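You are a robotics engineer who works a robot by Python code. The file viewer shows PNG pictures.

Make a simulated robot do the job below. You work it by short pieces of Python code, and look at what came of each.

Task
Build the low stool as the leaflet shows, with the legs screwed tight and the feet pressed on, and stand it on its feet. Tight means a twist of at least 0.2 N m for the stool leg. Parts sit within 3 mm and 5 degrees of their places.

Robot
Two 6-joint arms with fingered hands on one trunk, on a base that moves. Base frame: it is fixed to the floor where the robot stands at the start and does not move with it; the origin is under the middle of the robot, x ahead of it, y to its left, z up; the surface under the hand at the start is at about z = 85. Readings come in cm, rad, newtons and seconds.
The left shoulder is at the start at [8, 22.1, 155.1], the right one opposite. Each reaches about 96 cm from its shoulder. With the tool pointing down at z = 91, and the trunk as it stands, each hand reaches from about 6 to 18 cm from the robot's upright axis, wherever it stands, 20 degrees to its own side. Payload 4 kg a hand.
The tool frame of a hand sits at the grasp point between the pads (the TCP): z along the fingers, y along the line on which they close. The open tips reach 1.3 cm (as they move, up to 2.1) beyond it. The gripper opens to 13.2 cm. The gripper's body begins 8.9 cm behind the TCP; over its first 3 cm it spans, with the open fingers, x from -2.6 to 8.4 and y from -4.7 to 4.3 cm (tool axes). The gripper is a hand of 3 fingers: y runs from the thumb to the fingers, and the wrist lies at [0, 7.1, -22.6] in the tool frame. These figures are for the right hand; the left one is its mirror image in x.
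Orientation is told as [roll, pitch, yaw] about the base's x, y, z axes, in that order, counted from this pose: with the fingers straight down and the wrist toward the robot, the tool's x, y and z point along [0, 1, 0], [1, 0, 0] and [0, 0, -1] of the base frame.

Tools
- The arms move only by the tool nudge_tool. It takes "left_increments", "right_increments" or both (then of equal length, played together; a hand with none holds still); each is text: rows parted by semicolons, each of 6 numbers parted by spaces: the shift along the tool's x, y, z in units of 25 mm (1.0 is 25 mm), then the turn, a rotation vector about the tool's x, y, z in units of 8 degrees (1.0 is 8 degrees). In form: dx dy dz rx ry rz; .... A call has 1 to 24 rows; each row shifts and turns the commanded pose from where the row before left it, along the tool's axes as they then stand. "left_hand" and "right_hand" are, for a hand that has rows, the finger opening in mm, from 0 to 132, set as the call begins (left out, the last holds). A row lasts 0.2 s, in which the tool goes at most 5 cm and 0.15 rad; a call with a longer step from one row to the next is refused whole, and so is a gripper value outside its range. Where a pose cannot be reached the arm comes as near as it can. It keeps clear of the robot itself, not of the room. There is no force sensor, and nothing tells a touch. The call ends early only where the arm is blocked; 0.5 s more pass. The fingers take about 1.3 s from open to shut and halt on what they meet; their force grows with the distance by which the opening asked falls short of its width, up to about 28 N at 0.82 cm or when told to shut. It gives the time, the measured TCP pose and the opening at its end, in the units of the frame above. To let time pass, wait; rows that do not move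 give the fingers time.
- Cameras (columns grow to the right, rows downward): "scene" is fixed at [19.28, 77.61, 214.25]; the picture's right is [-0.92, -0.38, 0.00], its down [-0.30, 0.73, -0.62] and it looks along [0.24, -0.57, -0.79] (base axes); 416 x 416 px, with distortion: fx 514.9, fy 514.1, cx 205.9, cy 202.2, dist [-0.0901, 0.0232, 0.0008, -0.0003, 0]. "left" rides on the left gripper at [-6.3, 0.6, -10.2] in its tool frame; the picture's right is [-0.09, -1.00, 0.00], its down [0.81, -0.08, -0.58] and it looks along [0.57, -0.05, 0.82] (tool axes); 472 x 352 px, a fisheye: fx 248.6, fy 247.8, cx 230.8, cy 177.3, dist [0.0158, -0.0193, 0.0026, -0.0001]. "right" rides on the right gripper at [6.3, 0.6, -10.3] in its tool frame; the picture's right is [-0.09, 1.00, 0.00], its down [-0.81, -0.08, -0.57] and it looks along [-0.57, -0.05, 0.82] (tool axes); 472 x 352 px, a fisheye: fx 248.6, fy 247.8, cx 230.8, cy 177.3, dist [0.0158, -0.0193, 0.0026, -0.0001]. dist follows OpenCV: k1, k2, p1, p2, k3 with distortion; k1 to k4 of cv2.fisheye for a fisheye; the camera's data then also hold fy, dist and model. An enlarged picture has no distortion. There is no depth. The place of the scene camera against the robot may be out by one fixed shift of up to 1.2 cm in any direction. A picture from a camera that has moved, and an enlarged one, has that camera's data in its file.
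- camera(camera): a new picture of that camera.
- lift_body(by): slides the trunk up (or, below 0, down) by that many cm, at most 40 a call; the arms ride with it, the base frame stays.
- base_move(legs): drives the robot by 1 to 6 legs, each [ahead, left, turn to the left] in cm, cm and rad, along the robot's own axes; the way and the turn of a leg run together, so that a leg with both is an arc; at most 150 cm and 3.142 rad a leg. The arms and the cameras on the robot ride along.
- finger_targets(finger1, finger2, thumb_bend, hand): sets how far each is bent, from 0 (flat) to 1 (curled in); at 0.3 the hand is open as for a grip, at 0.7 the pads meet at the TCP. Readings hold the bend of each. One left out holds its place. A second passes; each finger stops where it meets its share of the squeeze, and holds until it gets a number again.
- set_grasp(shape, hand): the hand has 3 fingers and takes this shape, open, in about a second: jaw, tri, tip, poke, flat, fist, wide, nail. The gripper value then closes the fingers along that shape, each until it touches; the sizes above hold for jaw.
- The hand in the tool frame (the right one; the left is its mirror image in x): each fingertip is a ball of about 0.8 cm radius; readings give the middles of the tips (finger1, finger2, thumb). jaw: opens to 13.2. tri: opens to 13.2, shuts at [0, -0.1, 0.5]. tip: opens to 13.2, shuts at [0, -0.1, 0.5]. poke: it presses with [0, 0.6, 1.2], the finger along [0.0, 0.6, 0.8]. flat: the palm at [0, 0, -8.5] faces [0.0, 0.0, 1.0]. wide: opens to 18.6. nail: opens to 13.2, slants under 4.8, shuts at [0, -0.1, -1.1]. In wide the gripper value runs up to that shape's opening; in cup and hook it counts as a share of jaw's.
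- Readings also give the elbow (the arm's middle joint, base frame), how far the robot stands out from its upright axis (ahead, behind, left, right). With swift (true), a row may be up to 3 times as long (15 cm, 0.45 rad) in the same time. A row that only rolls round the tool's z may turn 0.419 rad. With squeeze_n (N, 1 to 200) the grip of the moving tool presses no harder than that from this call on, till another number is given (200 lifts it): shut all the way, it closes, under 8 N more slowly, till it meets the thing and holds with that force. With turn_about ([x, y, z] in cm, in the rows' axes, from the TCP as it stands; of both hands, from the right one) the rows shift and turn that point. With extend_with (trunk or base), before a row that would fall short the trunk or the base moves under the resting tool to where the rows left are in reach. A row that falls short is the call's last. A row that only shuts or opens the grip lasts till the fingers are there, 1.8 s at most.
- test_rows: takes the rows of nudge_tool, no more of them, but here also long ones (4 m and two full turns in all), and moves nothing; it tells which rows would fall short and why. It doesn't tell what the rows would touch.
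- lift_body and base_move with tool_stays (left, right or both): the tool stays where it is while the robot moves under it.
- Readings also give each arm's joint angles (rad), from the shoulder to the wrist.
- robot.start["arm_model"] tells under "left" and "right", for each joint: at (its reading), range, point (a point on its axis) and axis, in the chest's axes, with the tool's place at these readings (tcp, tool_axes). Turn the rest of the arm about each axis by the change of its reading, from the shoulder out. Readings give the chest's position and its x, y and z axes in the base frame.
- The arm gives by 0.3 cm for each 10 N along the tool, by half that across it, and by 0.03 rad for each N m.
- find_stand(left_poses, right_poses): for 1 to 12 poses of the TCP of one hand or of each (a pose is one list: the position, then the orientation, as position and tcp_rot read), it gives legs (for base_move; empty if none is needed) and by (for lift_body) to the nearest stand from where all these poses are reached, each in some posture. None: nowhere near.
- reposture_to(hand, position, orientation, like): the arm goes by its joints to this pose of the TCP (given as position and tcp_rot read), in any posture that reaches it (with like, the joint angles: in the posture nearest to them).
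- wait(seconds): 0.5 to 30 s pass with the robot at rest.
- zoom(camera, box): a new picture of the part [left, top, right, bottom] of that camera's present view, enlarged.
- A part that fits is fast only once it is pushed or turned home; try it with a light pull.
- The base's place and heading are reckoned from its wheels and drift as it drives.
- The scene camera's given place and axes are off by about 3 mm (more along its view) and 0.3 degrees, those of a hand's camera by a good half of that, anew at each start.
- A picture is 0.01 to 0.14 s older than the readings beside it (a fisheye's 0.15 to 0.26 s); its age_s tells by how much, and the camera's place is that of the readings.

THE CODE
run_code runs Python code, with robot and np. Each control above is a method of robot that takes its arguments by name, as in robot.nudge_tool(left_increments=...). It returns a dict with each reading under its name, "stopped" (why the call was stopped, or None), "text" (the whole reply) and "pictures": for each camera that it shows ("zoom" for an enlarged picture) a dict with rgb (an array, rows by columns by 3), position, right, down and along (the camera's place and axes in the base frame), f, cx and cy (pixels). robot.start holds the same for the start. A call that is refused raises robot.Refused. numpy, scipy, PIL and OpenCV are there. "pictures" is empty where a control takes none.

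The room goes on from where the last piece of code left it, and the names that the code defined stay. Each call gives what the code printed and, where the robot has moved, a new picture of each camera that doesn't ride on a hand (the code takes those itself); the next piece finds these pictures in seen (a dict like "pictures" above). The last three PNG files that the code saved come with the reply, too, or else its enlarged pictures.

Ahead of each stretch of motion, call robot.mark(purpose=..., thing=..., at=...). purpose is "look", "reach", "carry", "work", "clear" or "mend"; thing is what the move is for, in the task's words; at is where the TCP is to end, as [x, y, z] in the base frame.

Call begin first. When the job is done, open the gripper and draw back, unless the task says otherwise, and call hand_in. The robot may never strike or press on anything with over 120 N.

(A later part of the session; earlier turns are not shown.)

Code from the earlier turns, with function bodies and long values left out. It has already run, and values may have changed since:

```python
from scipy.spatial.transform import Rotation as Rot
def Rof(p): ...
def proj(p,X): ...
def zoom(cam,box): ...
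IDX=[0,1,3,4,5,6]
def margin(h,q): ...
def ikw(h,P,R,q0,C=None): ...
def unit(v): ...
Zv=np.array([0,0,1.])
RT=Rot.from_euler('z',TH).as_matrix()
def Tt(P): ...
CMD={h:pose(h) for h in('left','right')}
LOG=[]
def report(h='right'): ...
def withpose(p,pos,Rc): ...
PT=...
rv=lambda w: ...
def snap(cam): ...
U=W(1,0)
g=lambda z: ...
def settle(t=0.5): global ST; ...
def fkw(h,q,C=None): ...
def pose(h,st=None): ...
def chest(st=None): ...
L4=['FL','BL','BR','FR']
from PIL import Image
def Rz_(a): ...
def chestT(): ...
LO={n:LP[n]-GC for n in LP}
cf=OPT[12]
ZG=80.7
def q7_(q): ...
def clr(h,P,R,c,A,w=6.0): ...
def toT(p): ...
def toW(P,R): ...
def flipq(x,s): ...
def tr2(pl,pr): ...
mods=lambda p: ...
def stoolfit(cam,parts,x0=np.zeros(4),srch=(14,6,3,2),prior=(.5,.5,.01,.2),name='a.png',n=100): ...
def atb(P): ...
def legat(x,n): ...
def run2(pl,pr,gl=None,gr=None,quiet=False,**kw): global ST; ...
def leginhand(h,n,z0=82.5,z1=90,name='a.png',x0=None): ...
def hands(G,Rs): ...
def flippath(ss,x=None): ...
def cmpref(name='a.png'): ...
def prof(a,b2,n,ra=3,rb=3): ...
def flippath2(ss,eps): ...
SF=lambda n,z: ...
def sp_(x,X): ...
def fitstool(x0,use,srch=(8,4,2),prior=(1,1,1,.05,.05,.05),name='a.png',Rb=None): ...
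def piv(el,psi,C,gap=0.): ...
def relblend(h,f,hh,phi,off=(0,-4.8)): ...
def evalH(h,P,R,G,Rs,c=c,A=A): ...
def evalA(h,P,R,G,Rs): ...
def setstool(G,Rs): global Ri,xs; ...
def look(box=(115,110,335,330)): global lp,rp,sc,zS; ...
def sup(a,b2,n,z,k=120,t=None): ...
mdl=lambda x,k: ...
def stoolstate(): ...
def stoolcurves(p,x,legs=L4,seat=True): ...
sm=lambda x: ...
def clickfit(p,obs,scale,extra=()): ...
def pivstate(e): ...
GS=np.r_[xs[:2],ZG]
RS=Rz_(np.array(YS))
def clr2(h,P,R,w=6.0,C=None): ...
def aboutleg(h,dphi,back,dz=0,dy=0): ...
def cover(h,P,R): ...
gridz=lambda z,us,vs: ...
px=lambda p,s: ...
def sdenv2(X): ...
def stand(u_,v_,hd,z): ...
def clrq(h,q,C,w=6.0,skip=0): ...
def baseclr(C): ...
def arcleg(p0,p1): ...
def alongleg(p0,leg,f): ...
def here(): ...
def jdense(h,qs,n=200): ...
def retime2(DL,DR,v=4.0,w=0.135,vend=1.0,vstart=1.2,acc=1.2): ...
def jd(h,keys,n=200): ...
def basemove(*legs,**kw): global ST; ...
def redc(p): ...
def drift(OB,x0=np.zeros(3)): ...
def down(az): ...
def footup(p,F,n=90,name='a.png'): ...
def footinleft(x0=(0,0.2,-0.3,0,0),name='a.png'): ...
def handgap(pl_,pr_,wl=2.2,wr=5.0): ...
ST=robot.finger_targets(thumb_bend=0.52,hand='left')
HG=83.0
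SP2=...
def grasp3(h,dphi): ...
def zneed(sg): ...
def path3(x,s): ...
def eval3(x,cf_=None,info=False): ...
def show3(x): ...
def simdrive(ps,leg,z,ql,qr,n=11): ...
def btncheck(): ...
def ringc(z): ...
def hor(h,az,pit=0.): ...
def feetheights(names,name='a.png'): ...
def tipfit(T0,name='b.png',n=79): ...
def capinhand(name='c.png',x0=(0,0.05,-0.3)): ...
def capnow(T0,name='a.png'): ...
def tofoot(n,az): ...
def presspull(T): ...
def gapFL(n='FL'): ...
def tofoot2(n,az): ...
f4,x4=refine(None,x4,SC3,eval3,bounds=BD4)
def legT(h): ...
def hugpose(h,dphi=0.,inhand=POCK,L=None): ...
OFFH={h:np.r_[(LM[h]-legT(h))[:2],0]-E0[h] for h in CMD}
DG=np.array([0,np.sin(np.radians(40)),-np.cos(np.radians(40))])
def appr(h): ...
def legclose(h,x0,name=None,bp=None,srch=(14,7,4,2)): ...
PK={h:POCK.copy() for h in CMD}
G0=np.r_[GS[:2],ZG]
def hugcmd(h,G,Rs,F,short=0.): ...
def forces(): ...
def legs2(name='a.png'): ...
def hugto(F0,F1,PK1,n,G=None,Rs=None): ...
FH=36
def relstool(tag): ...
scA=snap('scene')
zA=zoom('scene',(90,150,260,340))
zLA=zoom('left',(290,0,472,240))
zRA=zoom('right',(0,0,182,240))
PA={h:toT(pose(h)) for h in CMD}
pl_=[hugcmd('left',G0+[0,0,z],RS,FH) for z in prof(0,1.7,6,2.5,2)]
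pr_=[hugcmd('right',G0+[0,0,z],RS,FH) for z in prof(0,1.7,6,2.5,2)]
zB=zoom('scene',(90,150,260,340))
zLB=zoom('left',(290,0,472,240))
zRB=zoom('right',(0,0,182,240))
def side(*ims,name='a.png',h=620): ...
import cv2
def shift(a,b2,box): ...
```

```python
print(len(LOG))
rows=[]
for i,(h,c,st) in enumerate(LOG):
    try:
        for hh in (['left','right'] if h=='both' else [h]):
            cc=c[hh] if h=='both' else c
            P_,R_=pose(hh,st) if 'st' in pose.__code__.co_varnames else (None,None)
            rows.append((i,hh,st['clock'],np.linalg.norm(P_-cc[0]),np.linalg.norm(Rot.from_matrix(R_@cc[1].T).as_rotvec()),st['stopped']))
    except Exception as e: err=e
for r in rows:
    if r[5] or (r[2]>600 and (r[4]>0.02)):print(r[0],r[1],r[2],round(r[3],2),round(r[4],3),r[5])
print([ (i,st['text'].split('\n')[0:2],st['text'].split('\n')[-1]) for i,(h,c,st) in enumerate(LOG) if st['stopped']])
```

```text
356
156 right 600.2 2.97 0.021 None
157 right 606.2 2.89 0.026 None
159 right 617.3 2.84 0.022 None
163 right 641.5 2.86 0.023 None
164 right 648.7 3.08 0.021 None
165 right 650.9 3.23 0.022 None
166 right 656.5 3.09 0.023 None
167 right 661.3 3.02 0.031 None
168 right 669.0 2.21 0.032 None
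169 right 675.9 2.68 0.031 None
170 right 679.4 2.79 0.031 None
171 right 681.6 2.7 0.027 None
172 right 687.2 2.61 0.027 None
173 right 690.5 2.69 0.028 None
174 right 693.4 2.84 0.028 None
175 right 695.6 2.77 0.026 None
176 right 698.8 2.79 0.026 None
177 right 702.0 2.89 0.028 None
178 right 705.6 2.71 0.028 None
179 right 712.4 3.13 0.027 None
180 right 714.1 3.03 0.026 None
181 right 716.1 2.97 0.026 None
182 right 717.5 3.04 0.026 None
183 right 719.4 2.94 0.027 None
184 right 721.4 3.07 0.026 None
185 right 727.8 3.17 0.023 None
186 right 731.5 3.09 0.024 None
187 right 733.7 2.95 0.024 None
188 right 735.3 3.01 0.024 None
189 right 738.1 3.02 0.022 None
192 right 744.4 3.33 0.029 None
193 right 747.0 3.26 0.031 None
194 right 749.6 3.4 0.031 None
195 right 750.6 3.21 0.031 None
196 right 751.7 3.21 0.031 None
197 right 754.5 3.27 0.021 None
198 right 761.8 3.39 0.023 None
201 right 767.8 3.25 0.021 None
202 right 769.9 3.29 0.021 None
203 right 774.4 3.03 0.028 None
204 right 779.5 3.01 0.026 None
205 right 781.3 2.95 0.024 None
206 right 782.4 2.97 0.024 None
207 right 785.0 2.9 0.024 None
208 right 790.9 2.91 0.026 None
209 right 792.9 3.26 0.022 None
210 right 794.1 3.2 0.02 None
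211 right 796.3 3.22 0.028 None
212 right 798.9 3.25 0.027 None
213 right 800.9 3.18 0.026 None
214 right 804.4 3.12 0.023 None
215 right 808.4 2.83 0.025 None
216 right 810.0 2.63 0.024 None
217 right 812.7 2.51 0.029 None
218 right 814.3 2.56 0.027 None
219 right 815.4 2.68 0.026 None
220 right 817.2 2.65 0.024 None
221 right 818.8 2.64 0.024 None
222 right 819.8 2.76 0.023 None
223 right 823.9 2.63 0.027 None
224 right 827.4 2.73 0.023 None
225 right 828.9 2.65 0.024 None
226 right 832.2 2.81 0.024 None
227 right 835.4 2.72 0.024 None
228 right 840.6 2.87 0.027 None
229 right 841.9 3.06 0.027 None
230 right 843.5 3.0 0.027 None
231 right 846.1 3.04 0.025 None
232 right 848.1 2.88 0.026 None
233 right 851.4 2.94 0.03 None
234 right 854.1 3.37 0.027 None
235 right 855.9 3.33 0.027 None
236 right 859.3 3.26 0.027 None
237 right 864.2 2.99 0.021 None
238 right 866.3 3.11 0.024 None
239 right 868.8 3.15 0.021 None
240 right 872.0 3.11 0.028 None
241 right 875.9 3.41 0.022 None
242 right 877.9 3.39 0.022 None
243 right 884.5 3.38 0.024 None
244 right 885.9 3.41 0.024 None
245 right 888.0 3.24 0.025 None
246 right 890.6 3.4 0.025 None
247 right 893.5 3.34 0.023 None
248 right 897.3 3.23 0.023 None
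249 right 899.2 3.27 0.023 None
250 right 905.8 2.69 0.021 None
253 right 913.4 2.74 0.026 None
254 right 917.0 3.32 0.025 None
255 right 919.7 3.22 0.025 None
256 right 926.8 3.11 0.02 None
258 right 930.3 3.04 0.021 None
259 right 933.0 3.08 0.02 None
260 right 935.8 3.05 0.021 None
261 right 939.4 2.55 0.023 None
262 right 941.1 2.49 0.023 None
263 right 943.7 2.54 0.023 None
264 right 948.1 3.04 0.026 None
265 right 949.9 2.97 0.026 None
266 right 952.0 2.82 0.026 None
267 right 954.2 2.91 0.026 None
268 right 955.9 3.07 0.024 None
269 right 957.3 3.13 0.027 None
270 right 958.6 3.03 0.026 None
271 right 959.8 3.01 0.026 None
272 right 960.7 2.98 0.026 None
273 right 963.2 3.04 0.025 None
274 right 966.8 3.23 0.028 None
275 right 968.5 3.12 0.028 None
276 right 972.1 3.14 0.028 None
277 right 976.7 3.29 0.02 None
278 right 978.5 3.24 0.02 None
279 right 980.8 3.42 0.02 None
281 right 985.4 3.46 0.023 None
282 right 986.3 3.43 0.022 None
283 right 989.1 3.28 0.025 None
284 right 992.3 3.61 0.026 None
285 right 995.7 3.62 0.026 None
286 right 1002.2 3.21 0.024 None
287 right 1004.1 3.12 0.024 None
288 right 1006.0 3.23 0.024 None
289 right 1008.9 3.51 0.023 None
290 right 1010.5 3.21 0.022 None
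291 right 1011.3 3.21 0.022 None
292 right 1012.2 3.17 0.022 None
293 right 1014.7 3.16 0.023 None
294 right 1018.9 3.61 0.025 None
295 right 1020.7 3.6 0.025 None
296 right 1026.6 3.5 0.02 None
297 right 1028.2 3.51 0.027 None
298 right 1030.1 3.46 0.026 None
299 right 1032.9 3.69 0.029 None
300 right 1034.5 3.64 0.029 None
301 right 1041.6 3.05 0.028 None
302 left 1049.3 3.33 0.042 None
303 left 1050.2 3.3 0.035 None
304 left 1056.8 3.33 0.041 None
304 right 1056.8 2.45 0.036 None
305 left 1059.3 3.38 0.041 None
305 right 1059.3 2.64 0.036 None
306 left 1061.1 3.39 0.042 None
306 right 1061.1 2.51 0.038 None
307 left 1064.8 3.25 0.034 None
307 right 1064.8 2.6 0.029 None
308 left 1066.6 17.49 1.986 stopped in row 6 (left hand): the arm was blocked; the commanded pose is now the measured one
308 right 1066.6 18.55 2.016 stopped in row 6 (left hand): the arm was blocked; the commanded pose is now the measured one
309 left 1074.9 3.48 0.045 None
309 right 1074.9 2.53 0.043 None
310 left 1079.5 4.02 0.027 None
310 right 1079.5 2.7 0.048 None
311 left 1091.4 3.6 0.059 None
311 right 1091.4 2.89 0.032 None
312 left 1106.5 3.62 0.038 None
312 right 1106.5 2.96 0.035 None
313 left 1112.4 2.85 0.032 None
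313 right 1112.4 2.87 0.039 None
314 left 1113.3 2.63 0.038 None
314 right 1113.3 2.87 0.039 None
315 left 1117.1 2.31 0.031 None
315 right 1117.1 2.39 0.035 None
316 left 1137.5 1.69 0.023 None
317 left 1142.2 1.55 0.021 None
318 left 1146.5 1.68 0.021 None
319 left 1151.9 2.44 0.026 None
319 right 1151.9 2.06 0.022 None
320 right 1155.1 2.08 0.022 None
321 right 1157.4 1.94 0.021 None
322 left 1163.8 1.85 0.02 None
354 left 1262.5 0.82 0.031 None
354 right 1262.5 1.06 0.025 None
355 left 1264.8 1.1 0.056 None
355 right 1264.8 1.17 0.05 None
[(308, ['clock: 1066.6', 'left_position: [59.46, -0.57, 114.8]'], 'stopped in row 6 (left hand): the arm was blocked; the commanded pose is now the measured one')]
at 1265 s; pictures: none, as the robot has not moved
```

```python
def jac(h,q,C,pt):
    P_,R_=fkw(h,q,C);J=[]
    for j in IDX:
        d=q.copy();d[j]+=1e-5;P2,R2=fkw(h,d,C)
        J.append(np.r_[Tt((P2+R2@pt)-(P_+R_@pt))/1e-5/100,Tt(Rot.from_matrix(R2@R_.T).as_rotvec())/1e-5])
    return np.array(J).T
base_=None
for i in range(351,356):
    hh,c,st=LOG[i];C=chest(st);print(i,st['clock'],'chest',Tt(C[0]),(RT.T@C[1])[:,2])
    for h in('left','right'):
        q=np.array(st[h+'_joint angles']);qc=ikw(h,*c[h],q,chest(LOG[351][2]))[0];Pf,Rf=fkw(h,q,C);Pm,Rm=pose(h,st)
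        print('   ',h,'dq',(q-qc)[IDX].round(3),'tcp-fk',Tt(Pm-Pf).round(2),Tt(Rot.from_matrix(Rm@Rf.T).as_rotvec()).round(3))
for h in('left','right'):
    J=jac(h,np.array(ST[h+'_joint angles']),chest(),PK[h]);dv=unit(legT(h)-np.r_[GS[:2],83]);print(h,'tau per N hug',(J[:3].T@dv).round(3),'per N down',(-J[2]).round(3))
```

```text
351 1256.1 chest [ -0.242  28.993 115.04 ] [ 0.002 -0.     1.   ]
    left dq [ 0.005 -0.015  0.027  0.006 -0.005  0.015] tcp-fk [ 0.37 -0.18 -0.33] [0.    0.002 0.002]
    right dq [-0.001 -0.02   0.038  0.     0.003  0.017] tcp-fk [ 0.42 -0.24 -0.47] [0.002 0.004 0.001]
352 1259.1 chest [ -0.229  29.027 115.04 ] [ 0.003 -0.     1.   ]
    left dq [ 0.008 -0.014  0.029  0.005 -0.011  0.014] tcp-fk [ 0.47 -0.23 -0.4 ] [ 0.002  0.003 -0.001]
    right dq [ 0.002 -0.012  0.027  0.006 -0.004  0.012] tcp-fk [ 0.4  -0.27 -0.46] [0.002 0.006 0.   ]
353 1260.8 chest [ -0.191  28.995 115.04 ] [ 0.003 -0.001  1.   ]
    left dq [ 0.02  -0.004  0.017  0.014 -0.035  0.013] tcp-fk [ 0.48 -0.21 -0.32] [ 0.004  0.002 -0.001]
    right dq [ 0.011 -0.009  0.023  0.008 -0.02   0.015] tcp-fk [ 0.44 -0.2  -0.35] [0.    0.002 0.   ]
354 1262.5 chest [ -0.239  28.983 115.04 ] [ 0.002 -0.001  1.   ]
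    left dq [ 0.03   0.001  0.01   0.019 -0.057  0.012] tcp-fk [ 0.4  -0.25 -0.37] [0.002 0.005 0.   ]
    right dq [ 0.021 -0.004  0.016  0.016 -0.044  0.01 ] tcp-fk [ 0.35 -0.28 -0.36] [-0.     0.003 -0.   ]
355 1264.8 chest [  0.323  28.875 114.77 ] [ 0.006 -0.001  1.   ]
    left dq [ 0.029 -0.016 -0.017  0.061 -0.036 -0.051] tcp-fk [ 0.24 -0.15 -0.12] [-0.001  0.003  0.   ]
    right dq [ 0.021 -0.016 -0.016  0.05  -0.032 -0.052] tcp-fk [ 0.27 -0.11 -0.14] [0.001 0.006 0.001]
left tau per N hug [ 0.462  0.028 -0.005 -0.006  0.052 -0.002] per N down [ 0.001 -0.449 -0.378 -0.146 -0.037  0.048]
right tau per N hug [ 0.506  0.039 -0.007 -0.005  0.051 -0.002] per N down [-0.    -0.49  -0.373 -0.148 -0.033  0.047]
at 1265 s; pictures: none, as the robot has not moved
```

```python
for i in list(range(302,316))+list(range(351,356)):
    hh,c,st=LOG[i];A=np.array(st['chest axes']).T;hd=st['robot x, y, heading'];Q=Rz_(np.array(hd[2])).T
    s=''
    for h in('left','right'):
        s+=' %s %s'%(h[0],(Q@(np.array(st[h+'_position'])-np.r_[hd[:2],0])).round(1))
        if hh=='both': s+=' ez %.2f'%(st[h+'_position'][2]-c[h][0][2])
    print(i,st['clock'],'chest rel',(Q@(np.array(st['chest position'])-np.r_[hd[:2],0])).round(2),'tilt',(Q@A[:,2]).round(4),s,st['left_width'],st['right_width'])
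st=ST;A=np.array(st['chest axes']).T;hd=st['robot x, y, heading'];Q=Rz_(np.array(hd[2])).T;print((Q@(np.array(st['chest position'])-np.r_[hd[:2],0])).round(2),(Q@A[:,2]).round(4))
```

```text
302 1049.3 chest rel [  0.13   0.35 141.16] tilt [0.002 0.    1.   ]  l [ 66.8  21.5 100.2] r [ 43.  -11.4 101.1] 6.01 6.02
303 1050.2 chest rel [  0.13   0.33 141.16] tilt [0.002 0.    1.   ]  l [ 67.2  18.2 101.6] r [ 43.  -11.4 101.1] 6.01 6.02
304 1056.8 chest rel [ -0.     0.36 120.8 ] tilt [0.002 0.    1.   ]  l [69.7  4.8 80.6] ez -0.08 r [48.2 -6.6 80.8] ez 0.10 6.01 6.02
305 1059.3 chest rel [  0.13   0.25 120.83] tilt [ 0.003 -0.     1.   ]  l [70.   5.  80.6] ez -0.05 r [48.3 -6.4 80.7] ez 0.03 2.3 2.3
306 1061.1 chest rel [  0.7    0.31 120.97] tilt [ 0.007 -0.     1.   ]  l [70.   5.  84.7] ez -0.04 r [48.4 -6.6 84.6] ez -0.06 2.3 2.24
307 1064.8 chest rel [  0.56   0.19 120.84] tilt [ 0.007 -0.001  1.   ]  l [ 66.8  -2.  110.6] ez -0.03 r [ 52.7 -11.   92.5] ez -0.07 2.39 2.39
308 1066.6 chest rel [  0.54   0.19 120.76] tilt [ 0.006 -0.001  1.   ]  l [ 63.   -3.5 114.8] ez 4.43 r [ 54.6 -10.8  95.5] ez -14.93 0.65 0.0
309 1074.9 chest rel [  0.42   0.14 120.78] tilt [ 0.006 -0.001  1.   ]  l [ 56.4  -4.9 104.8] ez -0.00 r [ 42.6 -14.   89.8] ez 0.21 0.35 0.0
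310 1079.5 chest rel [  0.13   0.5  120.83] tilt [0.003 0.002 1.   ]  l [67.4  1.8 97.8] ez 1.33 r [50.6 -8.5 89.7] ez -0.24 0.03 0.0
311 1091.4 chest rel [  0.16   0.33 120.81] tilt [0.002 0.    1.   ]  l [76.8 10.2 84.7] ez 0.16 r [59.5 -2.4 86.1] ez 0.09 0.03 0.0
312 1106.5 chest rel [  0.08   0.36 120.75] tilt [0.002 0.    1.   ]  l [76.8 10.2 84.6] ez -0.10 r [59.5 -2.4 86.1] ez 0.00 6.43 6.14
313 1112.4 chest rel [ -0.03   0.29 120.83] tilt [0.001 0.001 1.   ]  l [37.2 43.4 50.5] ez -0.54 r [54.3 -9.  86.6] ez -0.00 6.28 6.14
314 1113.3 chest rel [ -0.03   0.29 120.84] tilt [0.001 0.001 1.   ]  l [35.8 41.2 48.6] ez -0.70 r [54.3 -9.  86.6] ez -0.00 6.28 6.14
315 1117.1 chest rel [ -0.02   0.25 120.85] tilt [ 0.001 -0.     1.   ]  l [37.7  8.9 77.5] ez 0.08 r [ 44.5 -15.5  99.4] ez -0.06 6.28 6.14
351 1256.1 chest rel [  0.05  -0.1  115.04] tilt [0.002 0.    1.   ]  l [59.9 10.7 82.8] ez -0.01 r [61.2 -2.8 82.9] ez -0.16 6.33 6.35
352 1259.1 chest rel [  0.05  -0.06 115.04] tilt [0.003 0.    1.   ]  l [60.2  9.3 83. ] ez 0.05 r [61.4 -1.5 83.1] ez 0.00 0.62 0.6
353 1260.8 chest rel [  0.1   -0.08 115.04] tilt [0.003 0.    1.   ]  l [60.4  9.2 83.1] ez 0.11 r [61.5 -1.3 83.2] ez 0.03 0.07 0.27
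354 1262.5 chest rel [  0.06  -0.11 115.04] tilt [0.003 0.    1.   ]  l [60.5  9.  83.1] ez 0.08 r [61.5 -1.3 83.3] ez 0.12 0.07 0.27
355 1264.8 chest rel [  0.62  -0.08 114.77] tilt [0.006 0.001 1.   ]  l [60.5  9.1 84. ] ez -0.65 r [61.7 -1.1 84.1] ez -0.78 0.07 0.27
[  0.61  -0.08 114.77] [0.006 0.001 1.   ]
at 1265 s; pictures: none, as the robot has not moved
```

```python
PB={h:toT(pose(h)) for h in CMD}
seq=[(39,1.7),(42,1.7),(44,1.75),(44,1.95),(44,2.2),(44,2.4)]
pl_=[hugcmd('left',G0+[0,0,z],RS,F) for F,z in seq];pr_=[hugcmd('right',G0+[0,0,z],RS,F) for F,z in seq]
FH=44
run2(pl_,pr_,quiet=True);settle();report('left');report('right');fo=forces()
zC=zoom('scene',(90,150,260,340));zLC=zoom('left',(290,0,472,240));zRC=zoom('right',(0,0,182,240))
for nm,box in dict(BRfoot=(120,65,160,105),FRfoot=(240,70,280,110),BLfoot=(98,190,135,230),FLfoot=(228,198,268,238),FLwash=(230,332,272,365),BRwash=(143,208,180,240)).items():print(nm,shift(zB,zC,box))
for h in CMD:
    P_,R_=toT(pose(h));print(h,'rose',P_-PB[h][0],'pocket',P_+R_@PK[h]-PB[h][0]-PB[h][1]@PK[h])
side(g(zLB),g(zLC),name='a.png',h=700);side(g(zRB),g(zRC),name='b.png',h=700)
print(ST['chest position'])
```

```text
left t=1267.5 tab [60.853 23.685 84.6  ] yaw_t 33.5 err [-0.019  0.979 -0.777] [-0.051 -0.009 -0.03 ] w 0.07 chest z 114.77 stopped: None
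right t=1267.5 tab [59.492 13.49  84.69 ] yaw_t -49.5 err [-0.427 -1.029 -0.846] [ 0.041 -0.026  0.032] w 0.27 chest z 114.77 stopped: None
left f tool [ 50.3  51.9 -21.7] hug 50.0 f table [ 31.7  44.2 -52.3] m tool [ 1.04 -1.59 -0.59] m about leg pt [-2.9   2.48  0.01] w 0.07 bend [0.72, 0.72, 0.76]
right f tool [-44.1  47.5 -28.2] hug 52.1 f table [ 10.5 -52.6 -46. ] m tool [1.11 1.63 0.5 ] m about leg pt [-2.44 -1.97 -0.01] w 0.27 bend [0.73, 0.72, 0.78]
BRfoot (array([ 0.55, -0.89], dtype=float32), 0.978)
FRfoot (array([ 1.17, -1.43], dtype=float32), 0.96)
BLfoot (array([ 0.7 , -1.31], dtype=float32), 0.979)
FLfoot (array([ 1.23, -1.06], dtype=float32), 0.99)
FLwash (array([-0.19, -2.32], dtype=float32), 0.988)
BRwash (array([-0.36, -3.29], dtype=float32), 0.983)
left rose [ 0.16  -0.105  0.57 ] pocket [ 0.138 -0.116  0.547]
right rose [ 0.051 -0.08   0.63 ] pocket [ 0.045 -0.073  0.588]
[8.39, 26.7, 114.77]
at 1268 s; pictures: scene, a.png, b.png
```

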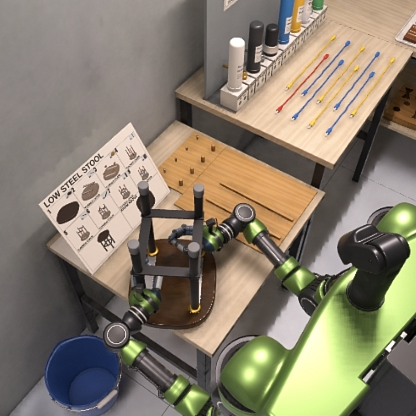

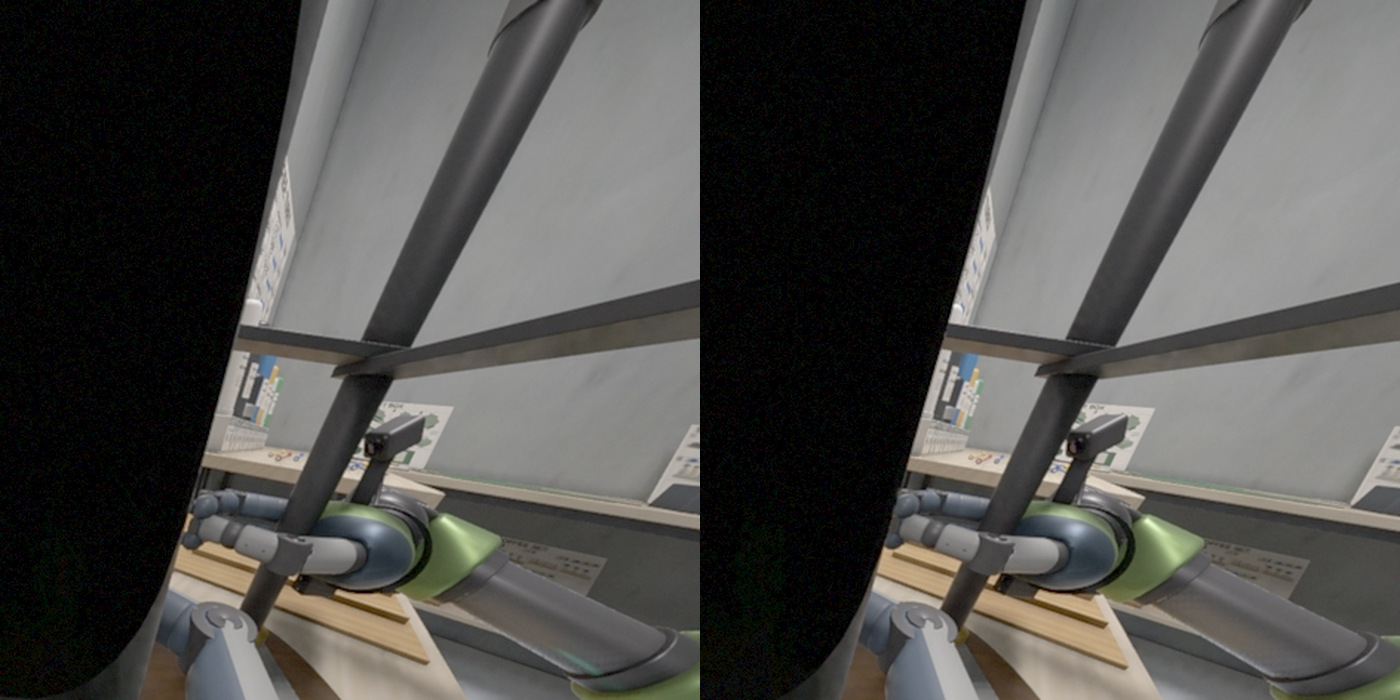

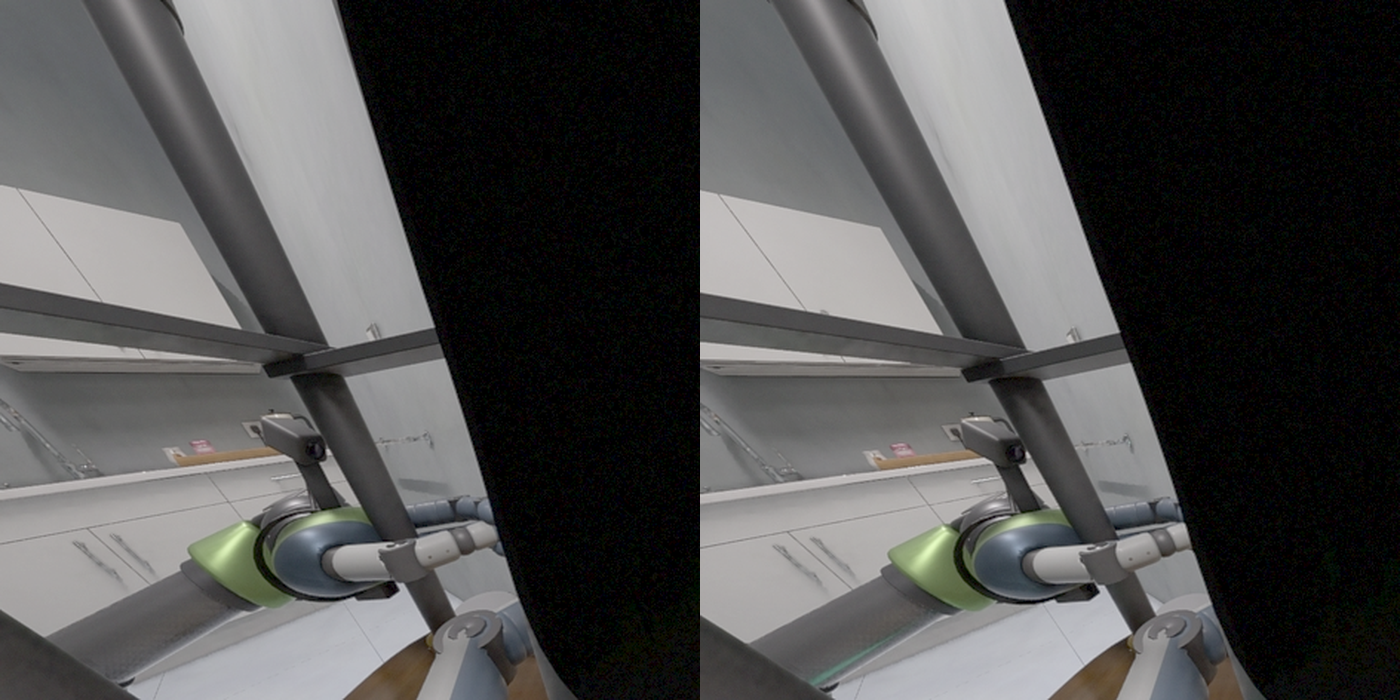

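```python
SLIP=0.55;WH=17.5
def flipG(th,clear,slip=None):
    slip=SLIP if slip is None else slip
    G,Rs=path3(x4[None],np.array([th/np.pi]));G=G[0,0];Rs=Rs[0,0]
    Cc=G+Rs[:,2]*(HG-ZG);Cc[2]+=clear-1.5+slip*np.cos(th)
    return Cc-Rs[:,2]*(HG+slip-ZG),Rs
def hugcmd2(h,G,Rs,F,gam,zoff,slip=None):
    slip=SLIP if slip is None else slip
    Rg=grasp3(h,np.array(0.))[1];R_=Rs@Rg;L=G+Rs@np.r_[LO[cf[h]],HG+slip-ZG]+OFFH[h]+[0,0,zoff];P_=L-R_@PK[h]
    f=F*DG+gam*R_.T@np.array([0,0,-WH]);m=np.cross(PK[h],f)/100
    return toW(P_-R_@(f*[0.015,0.015,0.03]),R_@rv(-0.03*m))
ss=lambda t:np.clip(t,0,1)**2*(3-2*np.clip(t,0,1))
def flipcmd(th):
    gam=ss(th/np.radians(60));cl=0.5+1.0*ss(th/np.radians(20));G,Rs=flipG(th,cl)
    return {h:hugcmd2(h,G,Rs,FH,gam,1.35-0.61*gam) for h in('left','right')},G,Rs
c,G,Rs=flipcmd(0.)
for h in c:print(h,c[h][0]-CMD[h][0],Rot.from_matrix(c[h][1]@CMD[h][1].T).as_rotvec())
C=chest()
qq={h:np.array(ST[h+'_joint angles']) for h in CMD}
for d in range(0,181,12):
    c,G,Rs=flipcmd(np.radians(d));X=G+SP2@Rs.T;s=''
    for h in c:
        qq[h]=ikw(h,*c[h],qq[h],C)[0];s+=' | %s m %.2f env %.1f'%(qq[h][IDX].round(2),margin(h,qq[h]),clrq(h,qq[h],chestT(),w=0)[1])
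    print(d,'low',X[X[:,2].argmin()].round(1),s)
```

```text
left [ 0.  0. -0.] [ 0.  0. -0.]
right [ 0. -0. -0.] [ 0.  0. -0.]
0 low [66.6 26.3 70.5]  | [ 0.15  0.1   1.81  1.57 -1.57  0.33] m 0.44 env 10.6 | [ 0.    0.22  1.66  1.58 -1.61  0.3 ] m 0.40 env 4.9
12 low [43.4 24.9 71.2]  | [ 0.14  0.11  1.87  1.58 -1.57  0.2 ] m 0.44 env 11.5 | [ 0.01  0.22  1.73  1.59 -1.61  0.17] m 0.40 env 6.1
24 low [46.6 24.1 71.5]  | [ 0.14  0.13  1.89  1.58 -1.58  0.04] m 0.43 env 11.5 | [ 0.02  0.22  1.78  1.6  -1.6   0.01] m 0.40 env 7.0
36 low [50.2 23.2 71.5]  | [ 0.13  0.15  1.89  1.59 -1.59 -0.16] m 0.42 env 11.4 | [ 0.03  0.22  1.79  1.6  -1.61 -0.18] m 0.40 env 7.1
48 low [54.  22.1 71.5]  | [ 0.12  0.16  1.86  1.59 -1.6  -0.38] m 0.41 env 11.1 | [ 0.04  0.23  1.78  1.6  -1.61 -0.4 ] m 0.39 env 7.0
60 low [58.  21.  71.6]  | [ 0.11  0.18  1.8   1.6  -1.61 -0.63] m 0.40 env 10.8 | [ 0.05  0.23  1.74  1.61 -1.62 -0.64] m 0.39 env 6.6
72 low [61.7 19.8 72.6]  | [ 0.1   0.2   1.75  1.61 -1.62 -0.87] m 0.39 env 9.9 | [ 0.05  0.24  1.7   1.61 -1.62 -0.88] m 0.38 env 6.2
84 low [62.5 19.2 74.6]  | [ 0.09  0.24  1.7   1.61 -1.63 -1.1 ] m 0.38 env 9.4 | [ 0.06  0.26  1.66  1.62 -1.63 -1.11] m 0.38 env 6.0
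96 low [31.9 24.4 76.2]  | [ 0.08  0.28  1.66  1.62 -1.64 -1.31] m 0.37 env 9.2 | [ 0.07  0.29  1.64  1.62 -1.64 -1.32] m 0.37 env 5.7
108 low [35.6 23.4 73.3]  | [ 0.07  0.33  1.63  1.62 -1.65 -1.5 ] m 0.36 env 8.7 | [ 0.07  0.33  1.63  1.62 -1.65 -1.5 ] m 0.36 env 5.8
120 low [40.1 22.  71.8]  | [ 0.06  0.38  1.62  1.62 -1.66 -1.67] m 0.35 env 8.5 | [ 0.08  0.38  1.63  1.63 -1.65 -1.67] m 0.35 env 6.2
132 low [45.3 20.4 71.5]  | [ 0.05  0.44  1.61  1.62 -1.66 -1.83] m 0.34 env 8.5 | [ 0.08  0.43  1.64  1.63 -1.66 -1.82] m 0.35 env 6.4
144 low [50.9 18.5 71.5]  | [ 0.04  0.5   1.59  1.62 -1.67 -2.01] m 0.34 env 8.8 | [ 0.09  0.47  1.63  1.63 -1.67 -2.  ] m 0.34 env 6.1
156 low [56.6 16.5 71.5]  | [ 0.03  0.54  1.56  1.61 -1.68 -2.22] m 0.33 env 9.0 | [ 0.1   0.51  1.62  1.62 -1.68 -2.19] m 0.33 env 6.0
168 low [62.3 14.5 71.5]  | [ 0.02  0.56  1.52  1.6  -1.68 -2.45] m 0.32 env 9.1 | [ 0.11  0.52  1.59  1.61 -1.69 -2.42] m 0.32 env 6.0
180 low [66.6 14.3 71.5]  | [ 0.01  0.57  1.47  1.59 -1.69 -2.7 ] m 0.30 env 9.0 | [ 0.11  0.52  1.55  1.6  -1.7  -2.66] m 0.31 env 6.0
at 1268 s; pictures: none, as the robot has not moved
```

```python
TH=0.
def flipto(d,n):
    global TH,Gn,Rn_
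    cs=[flipcmd(t) for t in prof(TH,np.radians(d),n,3,3)]
    run2([c[0]['left'] for c in cs],[c[0]['right'] for c in cs],quiet=True);TH=np.radians(d);Gn,Rn_=cs[-1][1:]
    settle();report('left');report('right');forces();setstool(Gn,Rn_)
def view2(box=(110,140,290,340)):
    look(box);side(g(zoom('left',(290,0,472,240))),g(zoom('right',(0,0,182,240))),name='c.png',h=700)
robot.mark(purpose='carry',thing='stool (turn it over onto its feet)',at=atb(flipcmd(np.pi)[0]['right'][0]))
flipto(40,14);view2()
```

```text
left t=1271.6 tab [58.27  22.634 94.81 ] yaw_t 39.2 err [-0.014  1.03  -0.978] [-0.025  0.001 -0.021] w 0.07 chest z 114.77 stopped: None
right t=1271.6 tab [56.64  12.485 94.94 ] yaw_t -59.6 err [-0.39  -1.101 -1.053] [ 0.024 -0.019  0.026] w 0.27 chest z 114.77 stopped: None
left f tool [ 55.8  19.5 -37.7] hug 41.4 f table [ 34.1  34.8 -50.4] m tool [ 0.09 -0.94 -0.53] m about leg pt [-1.04  3.58  0.14] w 0.07 bend [0.72, 0.72, 0.76]
right f tool [-48.8  25.3 -40.4] hug 47.2 f table [ 17.  -49.9 -43.3] m tool [0.1  1.36 0.46] m about leg pt [-1.49 -2.62 -0.1 ] w 0.27 bend [0.73, 0.72, 0.78]
at 1272 s; pictures: scene, a.png, b.png, c.png
```

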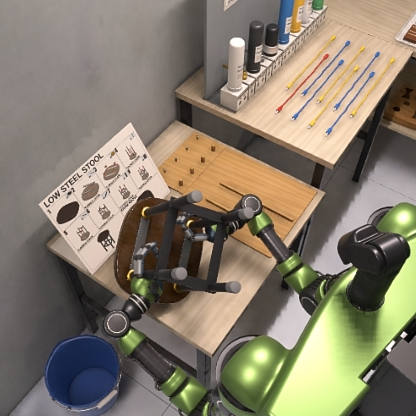

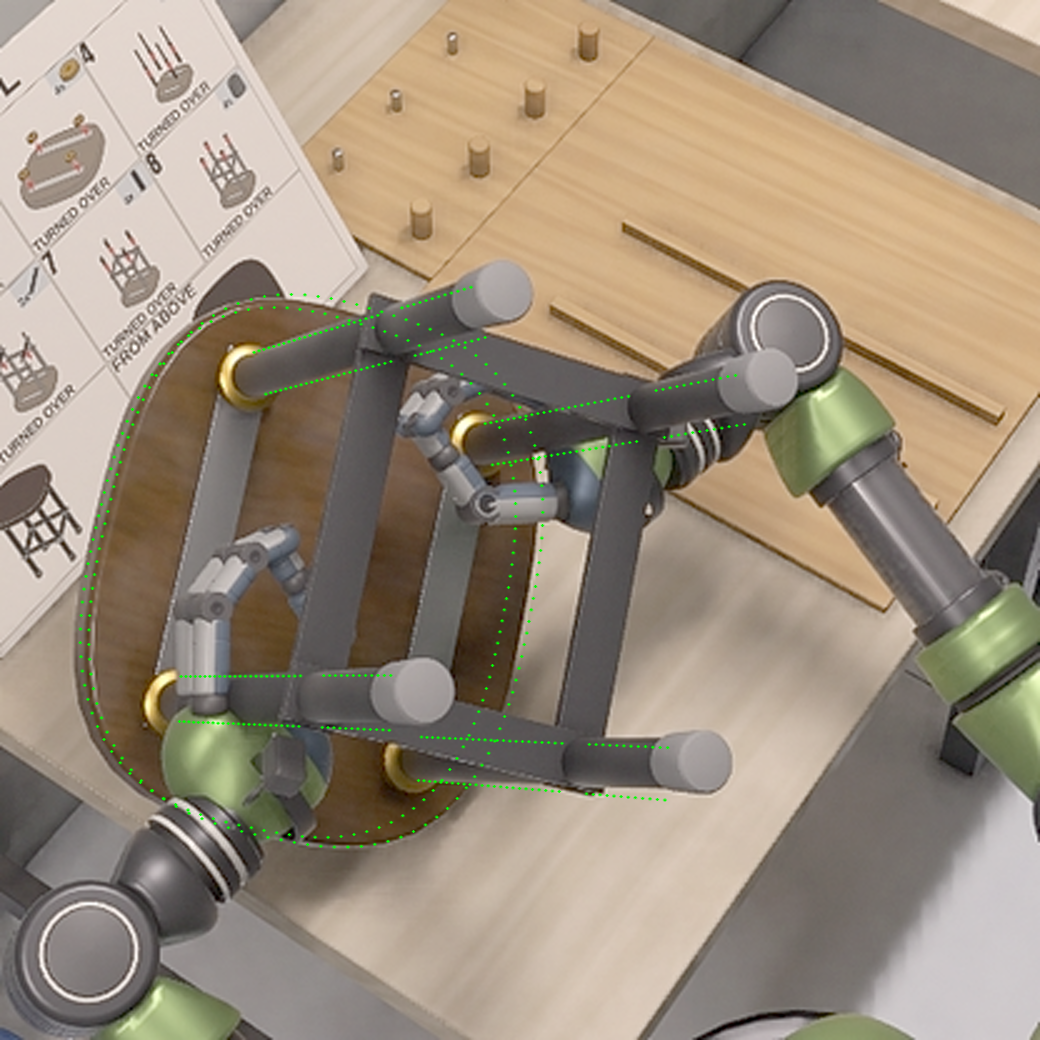

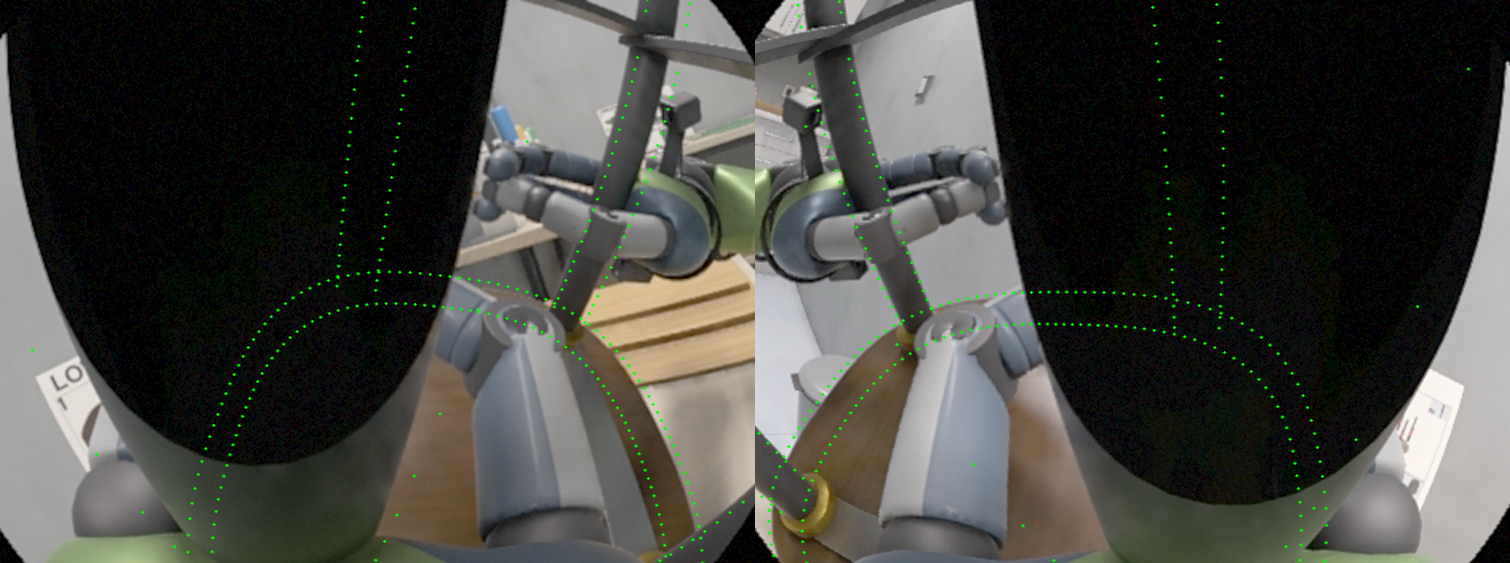

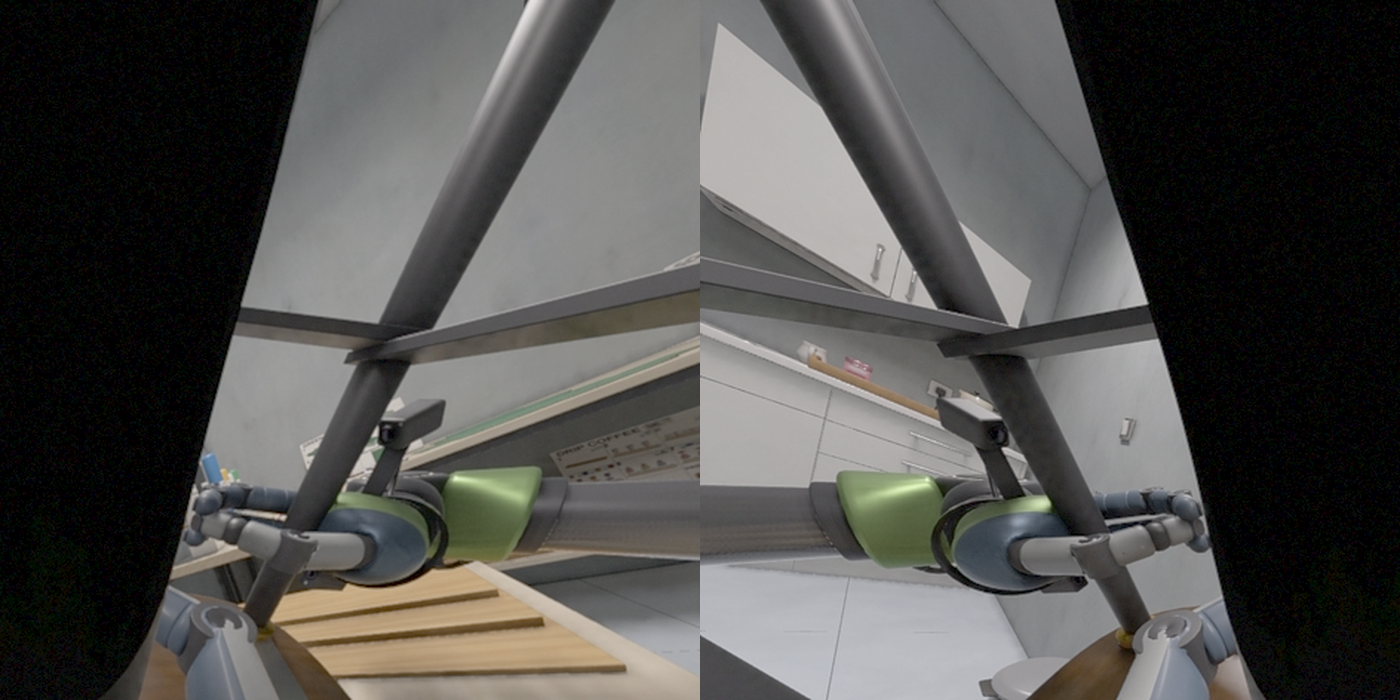

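```python
flipto(95,17);view2((110,140,310,340))
```

```text
left t=1276.2 tab [53.963 21.722 96.42 ] yaw_t 81.2 err [ 0.377  1.065 -1.147] [0.001 0.028 0.005] w 0.07 chest z 114.91 stopped: None
right t=1276.2 tab [51.737 11.694 96.56 ] yaw_t -107.3 err [-0.192 -1.165 -1.236] [ 0.01   0.019 -0.002] w 0.27 chest z 114.91 stopped: None
left f tool [ 25.   -9.  -55.1] hug 36.4 f table [ 34.8  28.3 -41.6] m tool [-0.1   0.63 -0.53] m about leg pt [ 1.29  2.66 -0.23] w 0.07 bend [0.72, 0.72, 0.76]
right f tool [-17.4  -5.  -53.5] hug 37.8 f table [ 11.4 -40.3 -37.9] m tool [-0.23 -0.44  0.45] m about leg pt [ 0.79 -1.86  0.25] w 0.27 bend [0.73, 0.72, 0.78]
at 1277 s; pictures: scene, a.png, b.png, c.png
```

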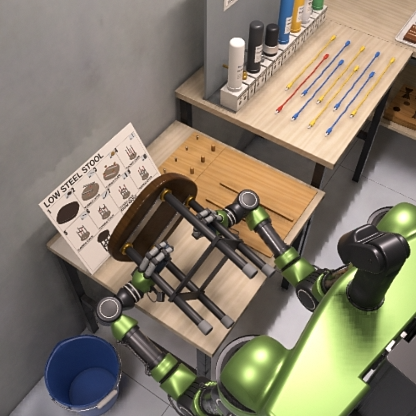

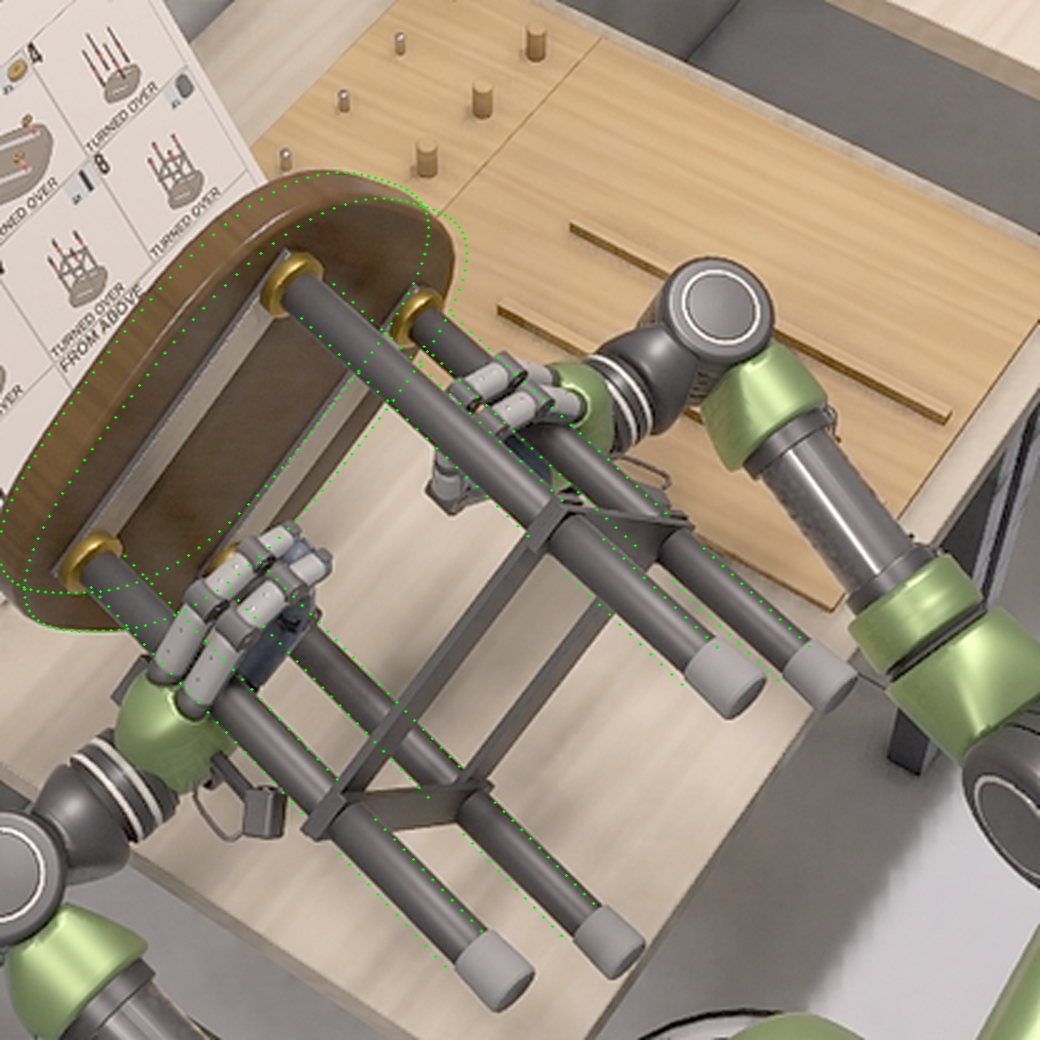

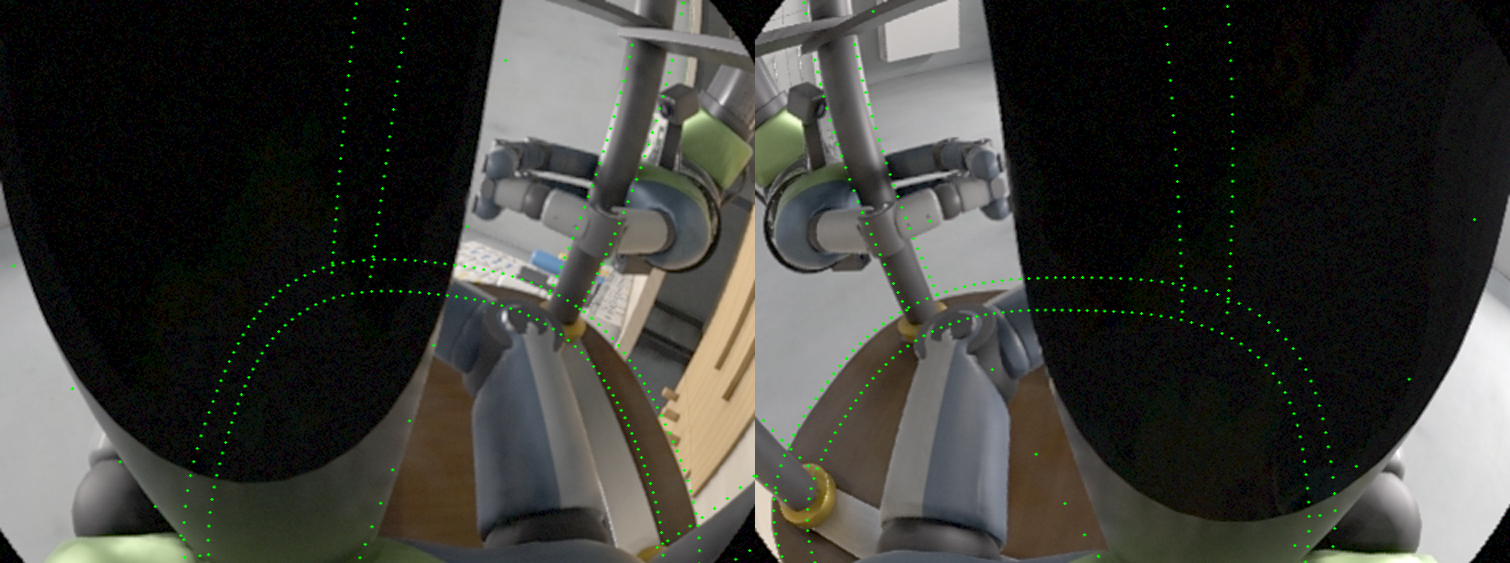

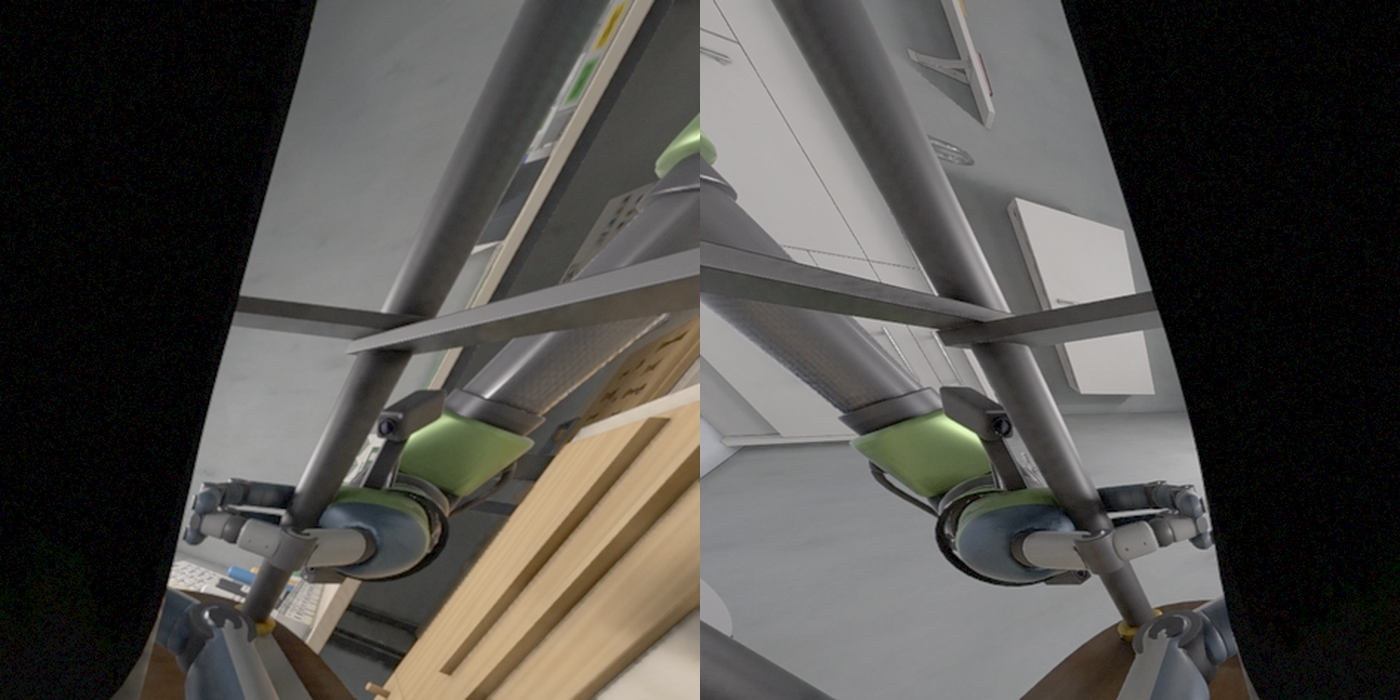

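```python
def flipcmd(th):
    gam=1.;cl=1.5+0.7*ss((th-np.radians(95))/np.radians(25));G,Rs=flipG(th,cl)
    return {h:hugcmd2(h,G,Rs,FH,gam,1.35-0.61*gam) for h in('left','right')},G,Rs
c,_,_=flipcmd(TH);print([np.abs(c[h][0]-CMD[h][0]).max() for h in c])
flipto(180,24);view2((100,120,300,340))
```

```text
[np.float64(0.0), np.float64(0.0)]
left t=1283.2 tab [51.796 19.239 96.55 ] yaw_t 122.2 err [ 0.6    0.684 -0.179] [0.025 0.088 0.033] w 0.0 chest z 114.95 stopped: None
right t=1283.2 tab [48.941  9.755 96.65 ] yaw_t -154.7 err [-0.02  -0.888 -0.238] [ 0.021  0.091 -0.032] w 0.0 chest z 114.95 stopped: None
left f tool [-12.2   2.5 -37.3] hug 30.2 f table [ 29.5  22.7 -12.7] m tool [ 0.95  1.99 -2.24] m about leg pt [ 1.2   1.   -2.38] w 0.0 bend [0.76, 0.76, 0.79]
right f tool [  6.7  11.1 -31.3] hug 31.1 f table [  2.8 -33.2  -6.3] m tool [ 0.9  -1.99  2.34] m about leg pt [ 0.36 -1.44  2.42] w 0.0 bend [0.77, 0.77, 0.79]
at 1285 s; pictures: scene, a.png, b.png, c.png
```

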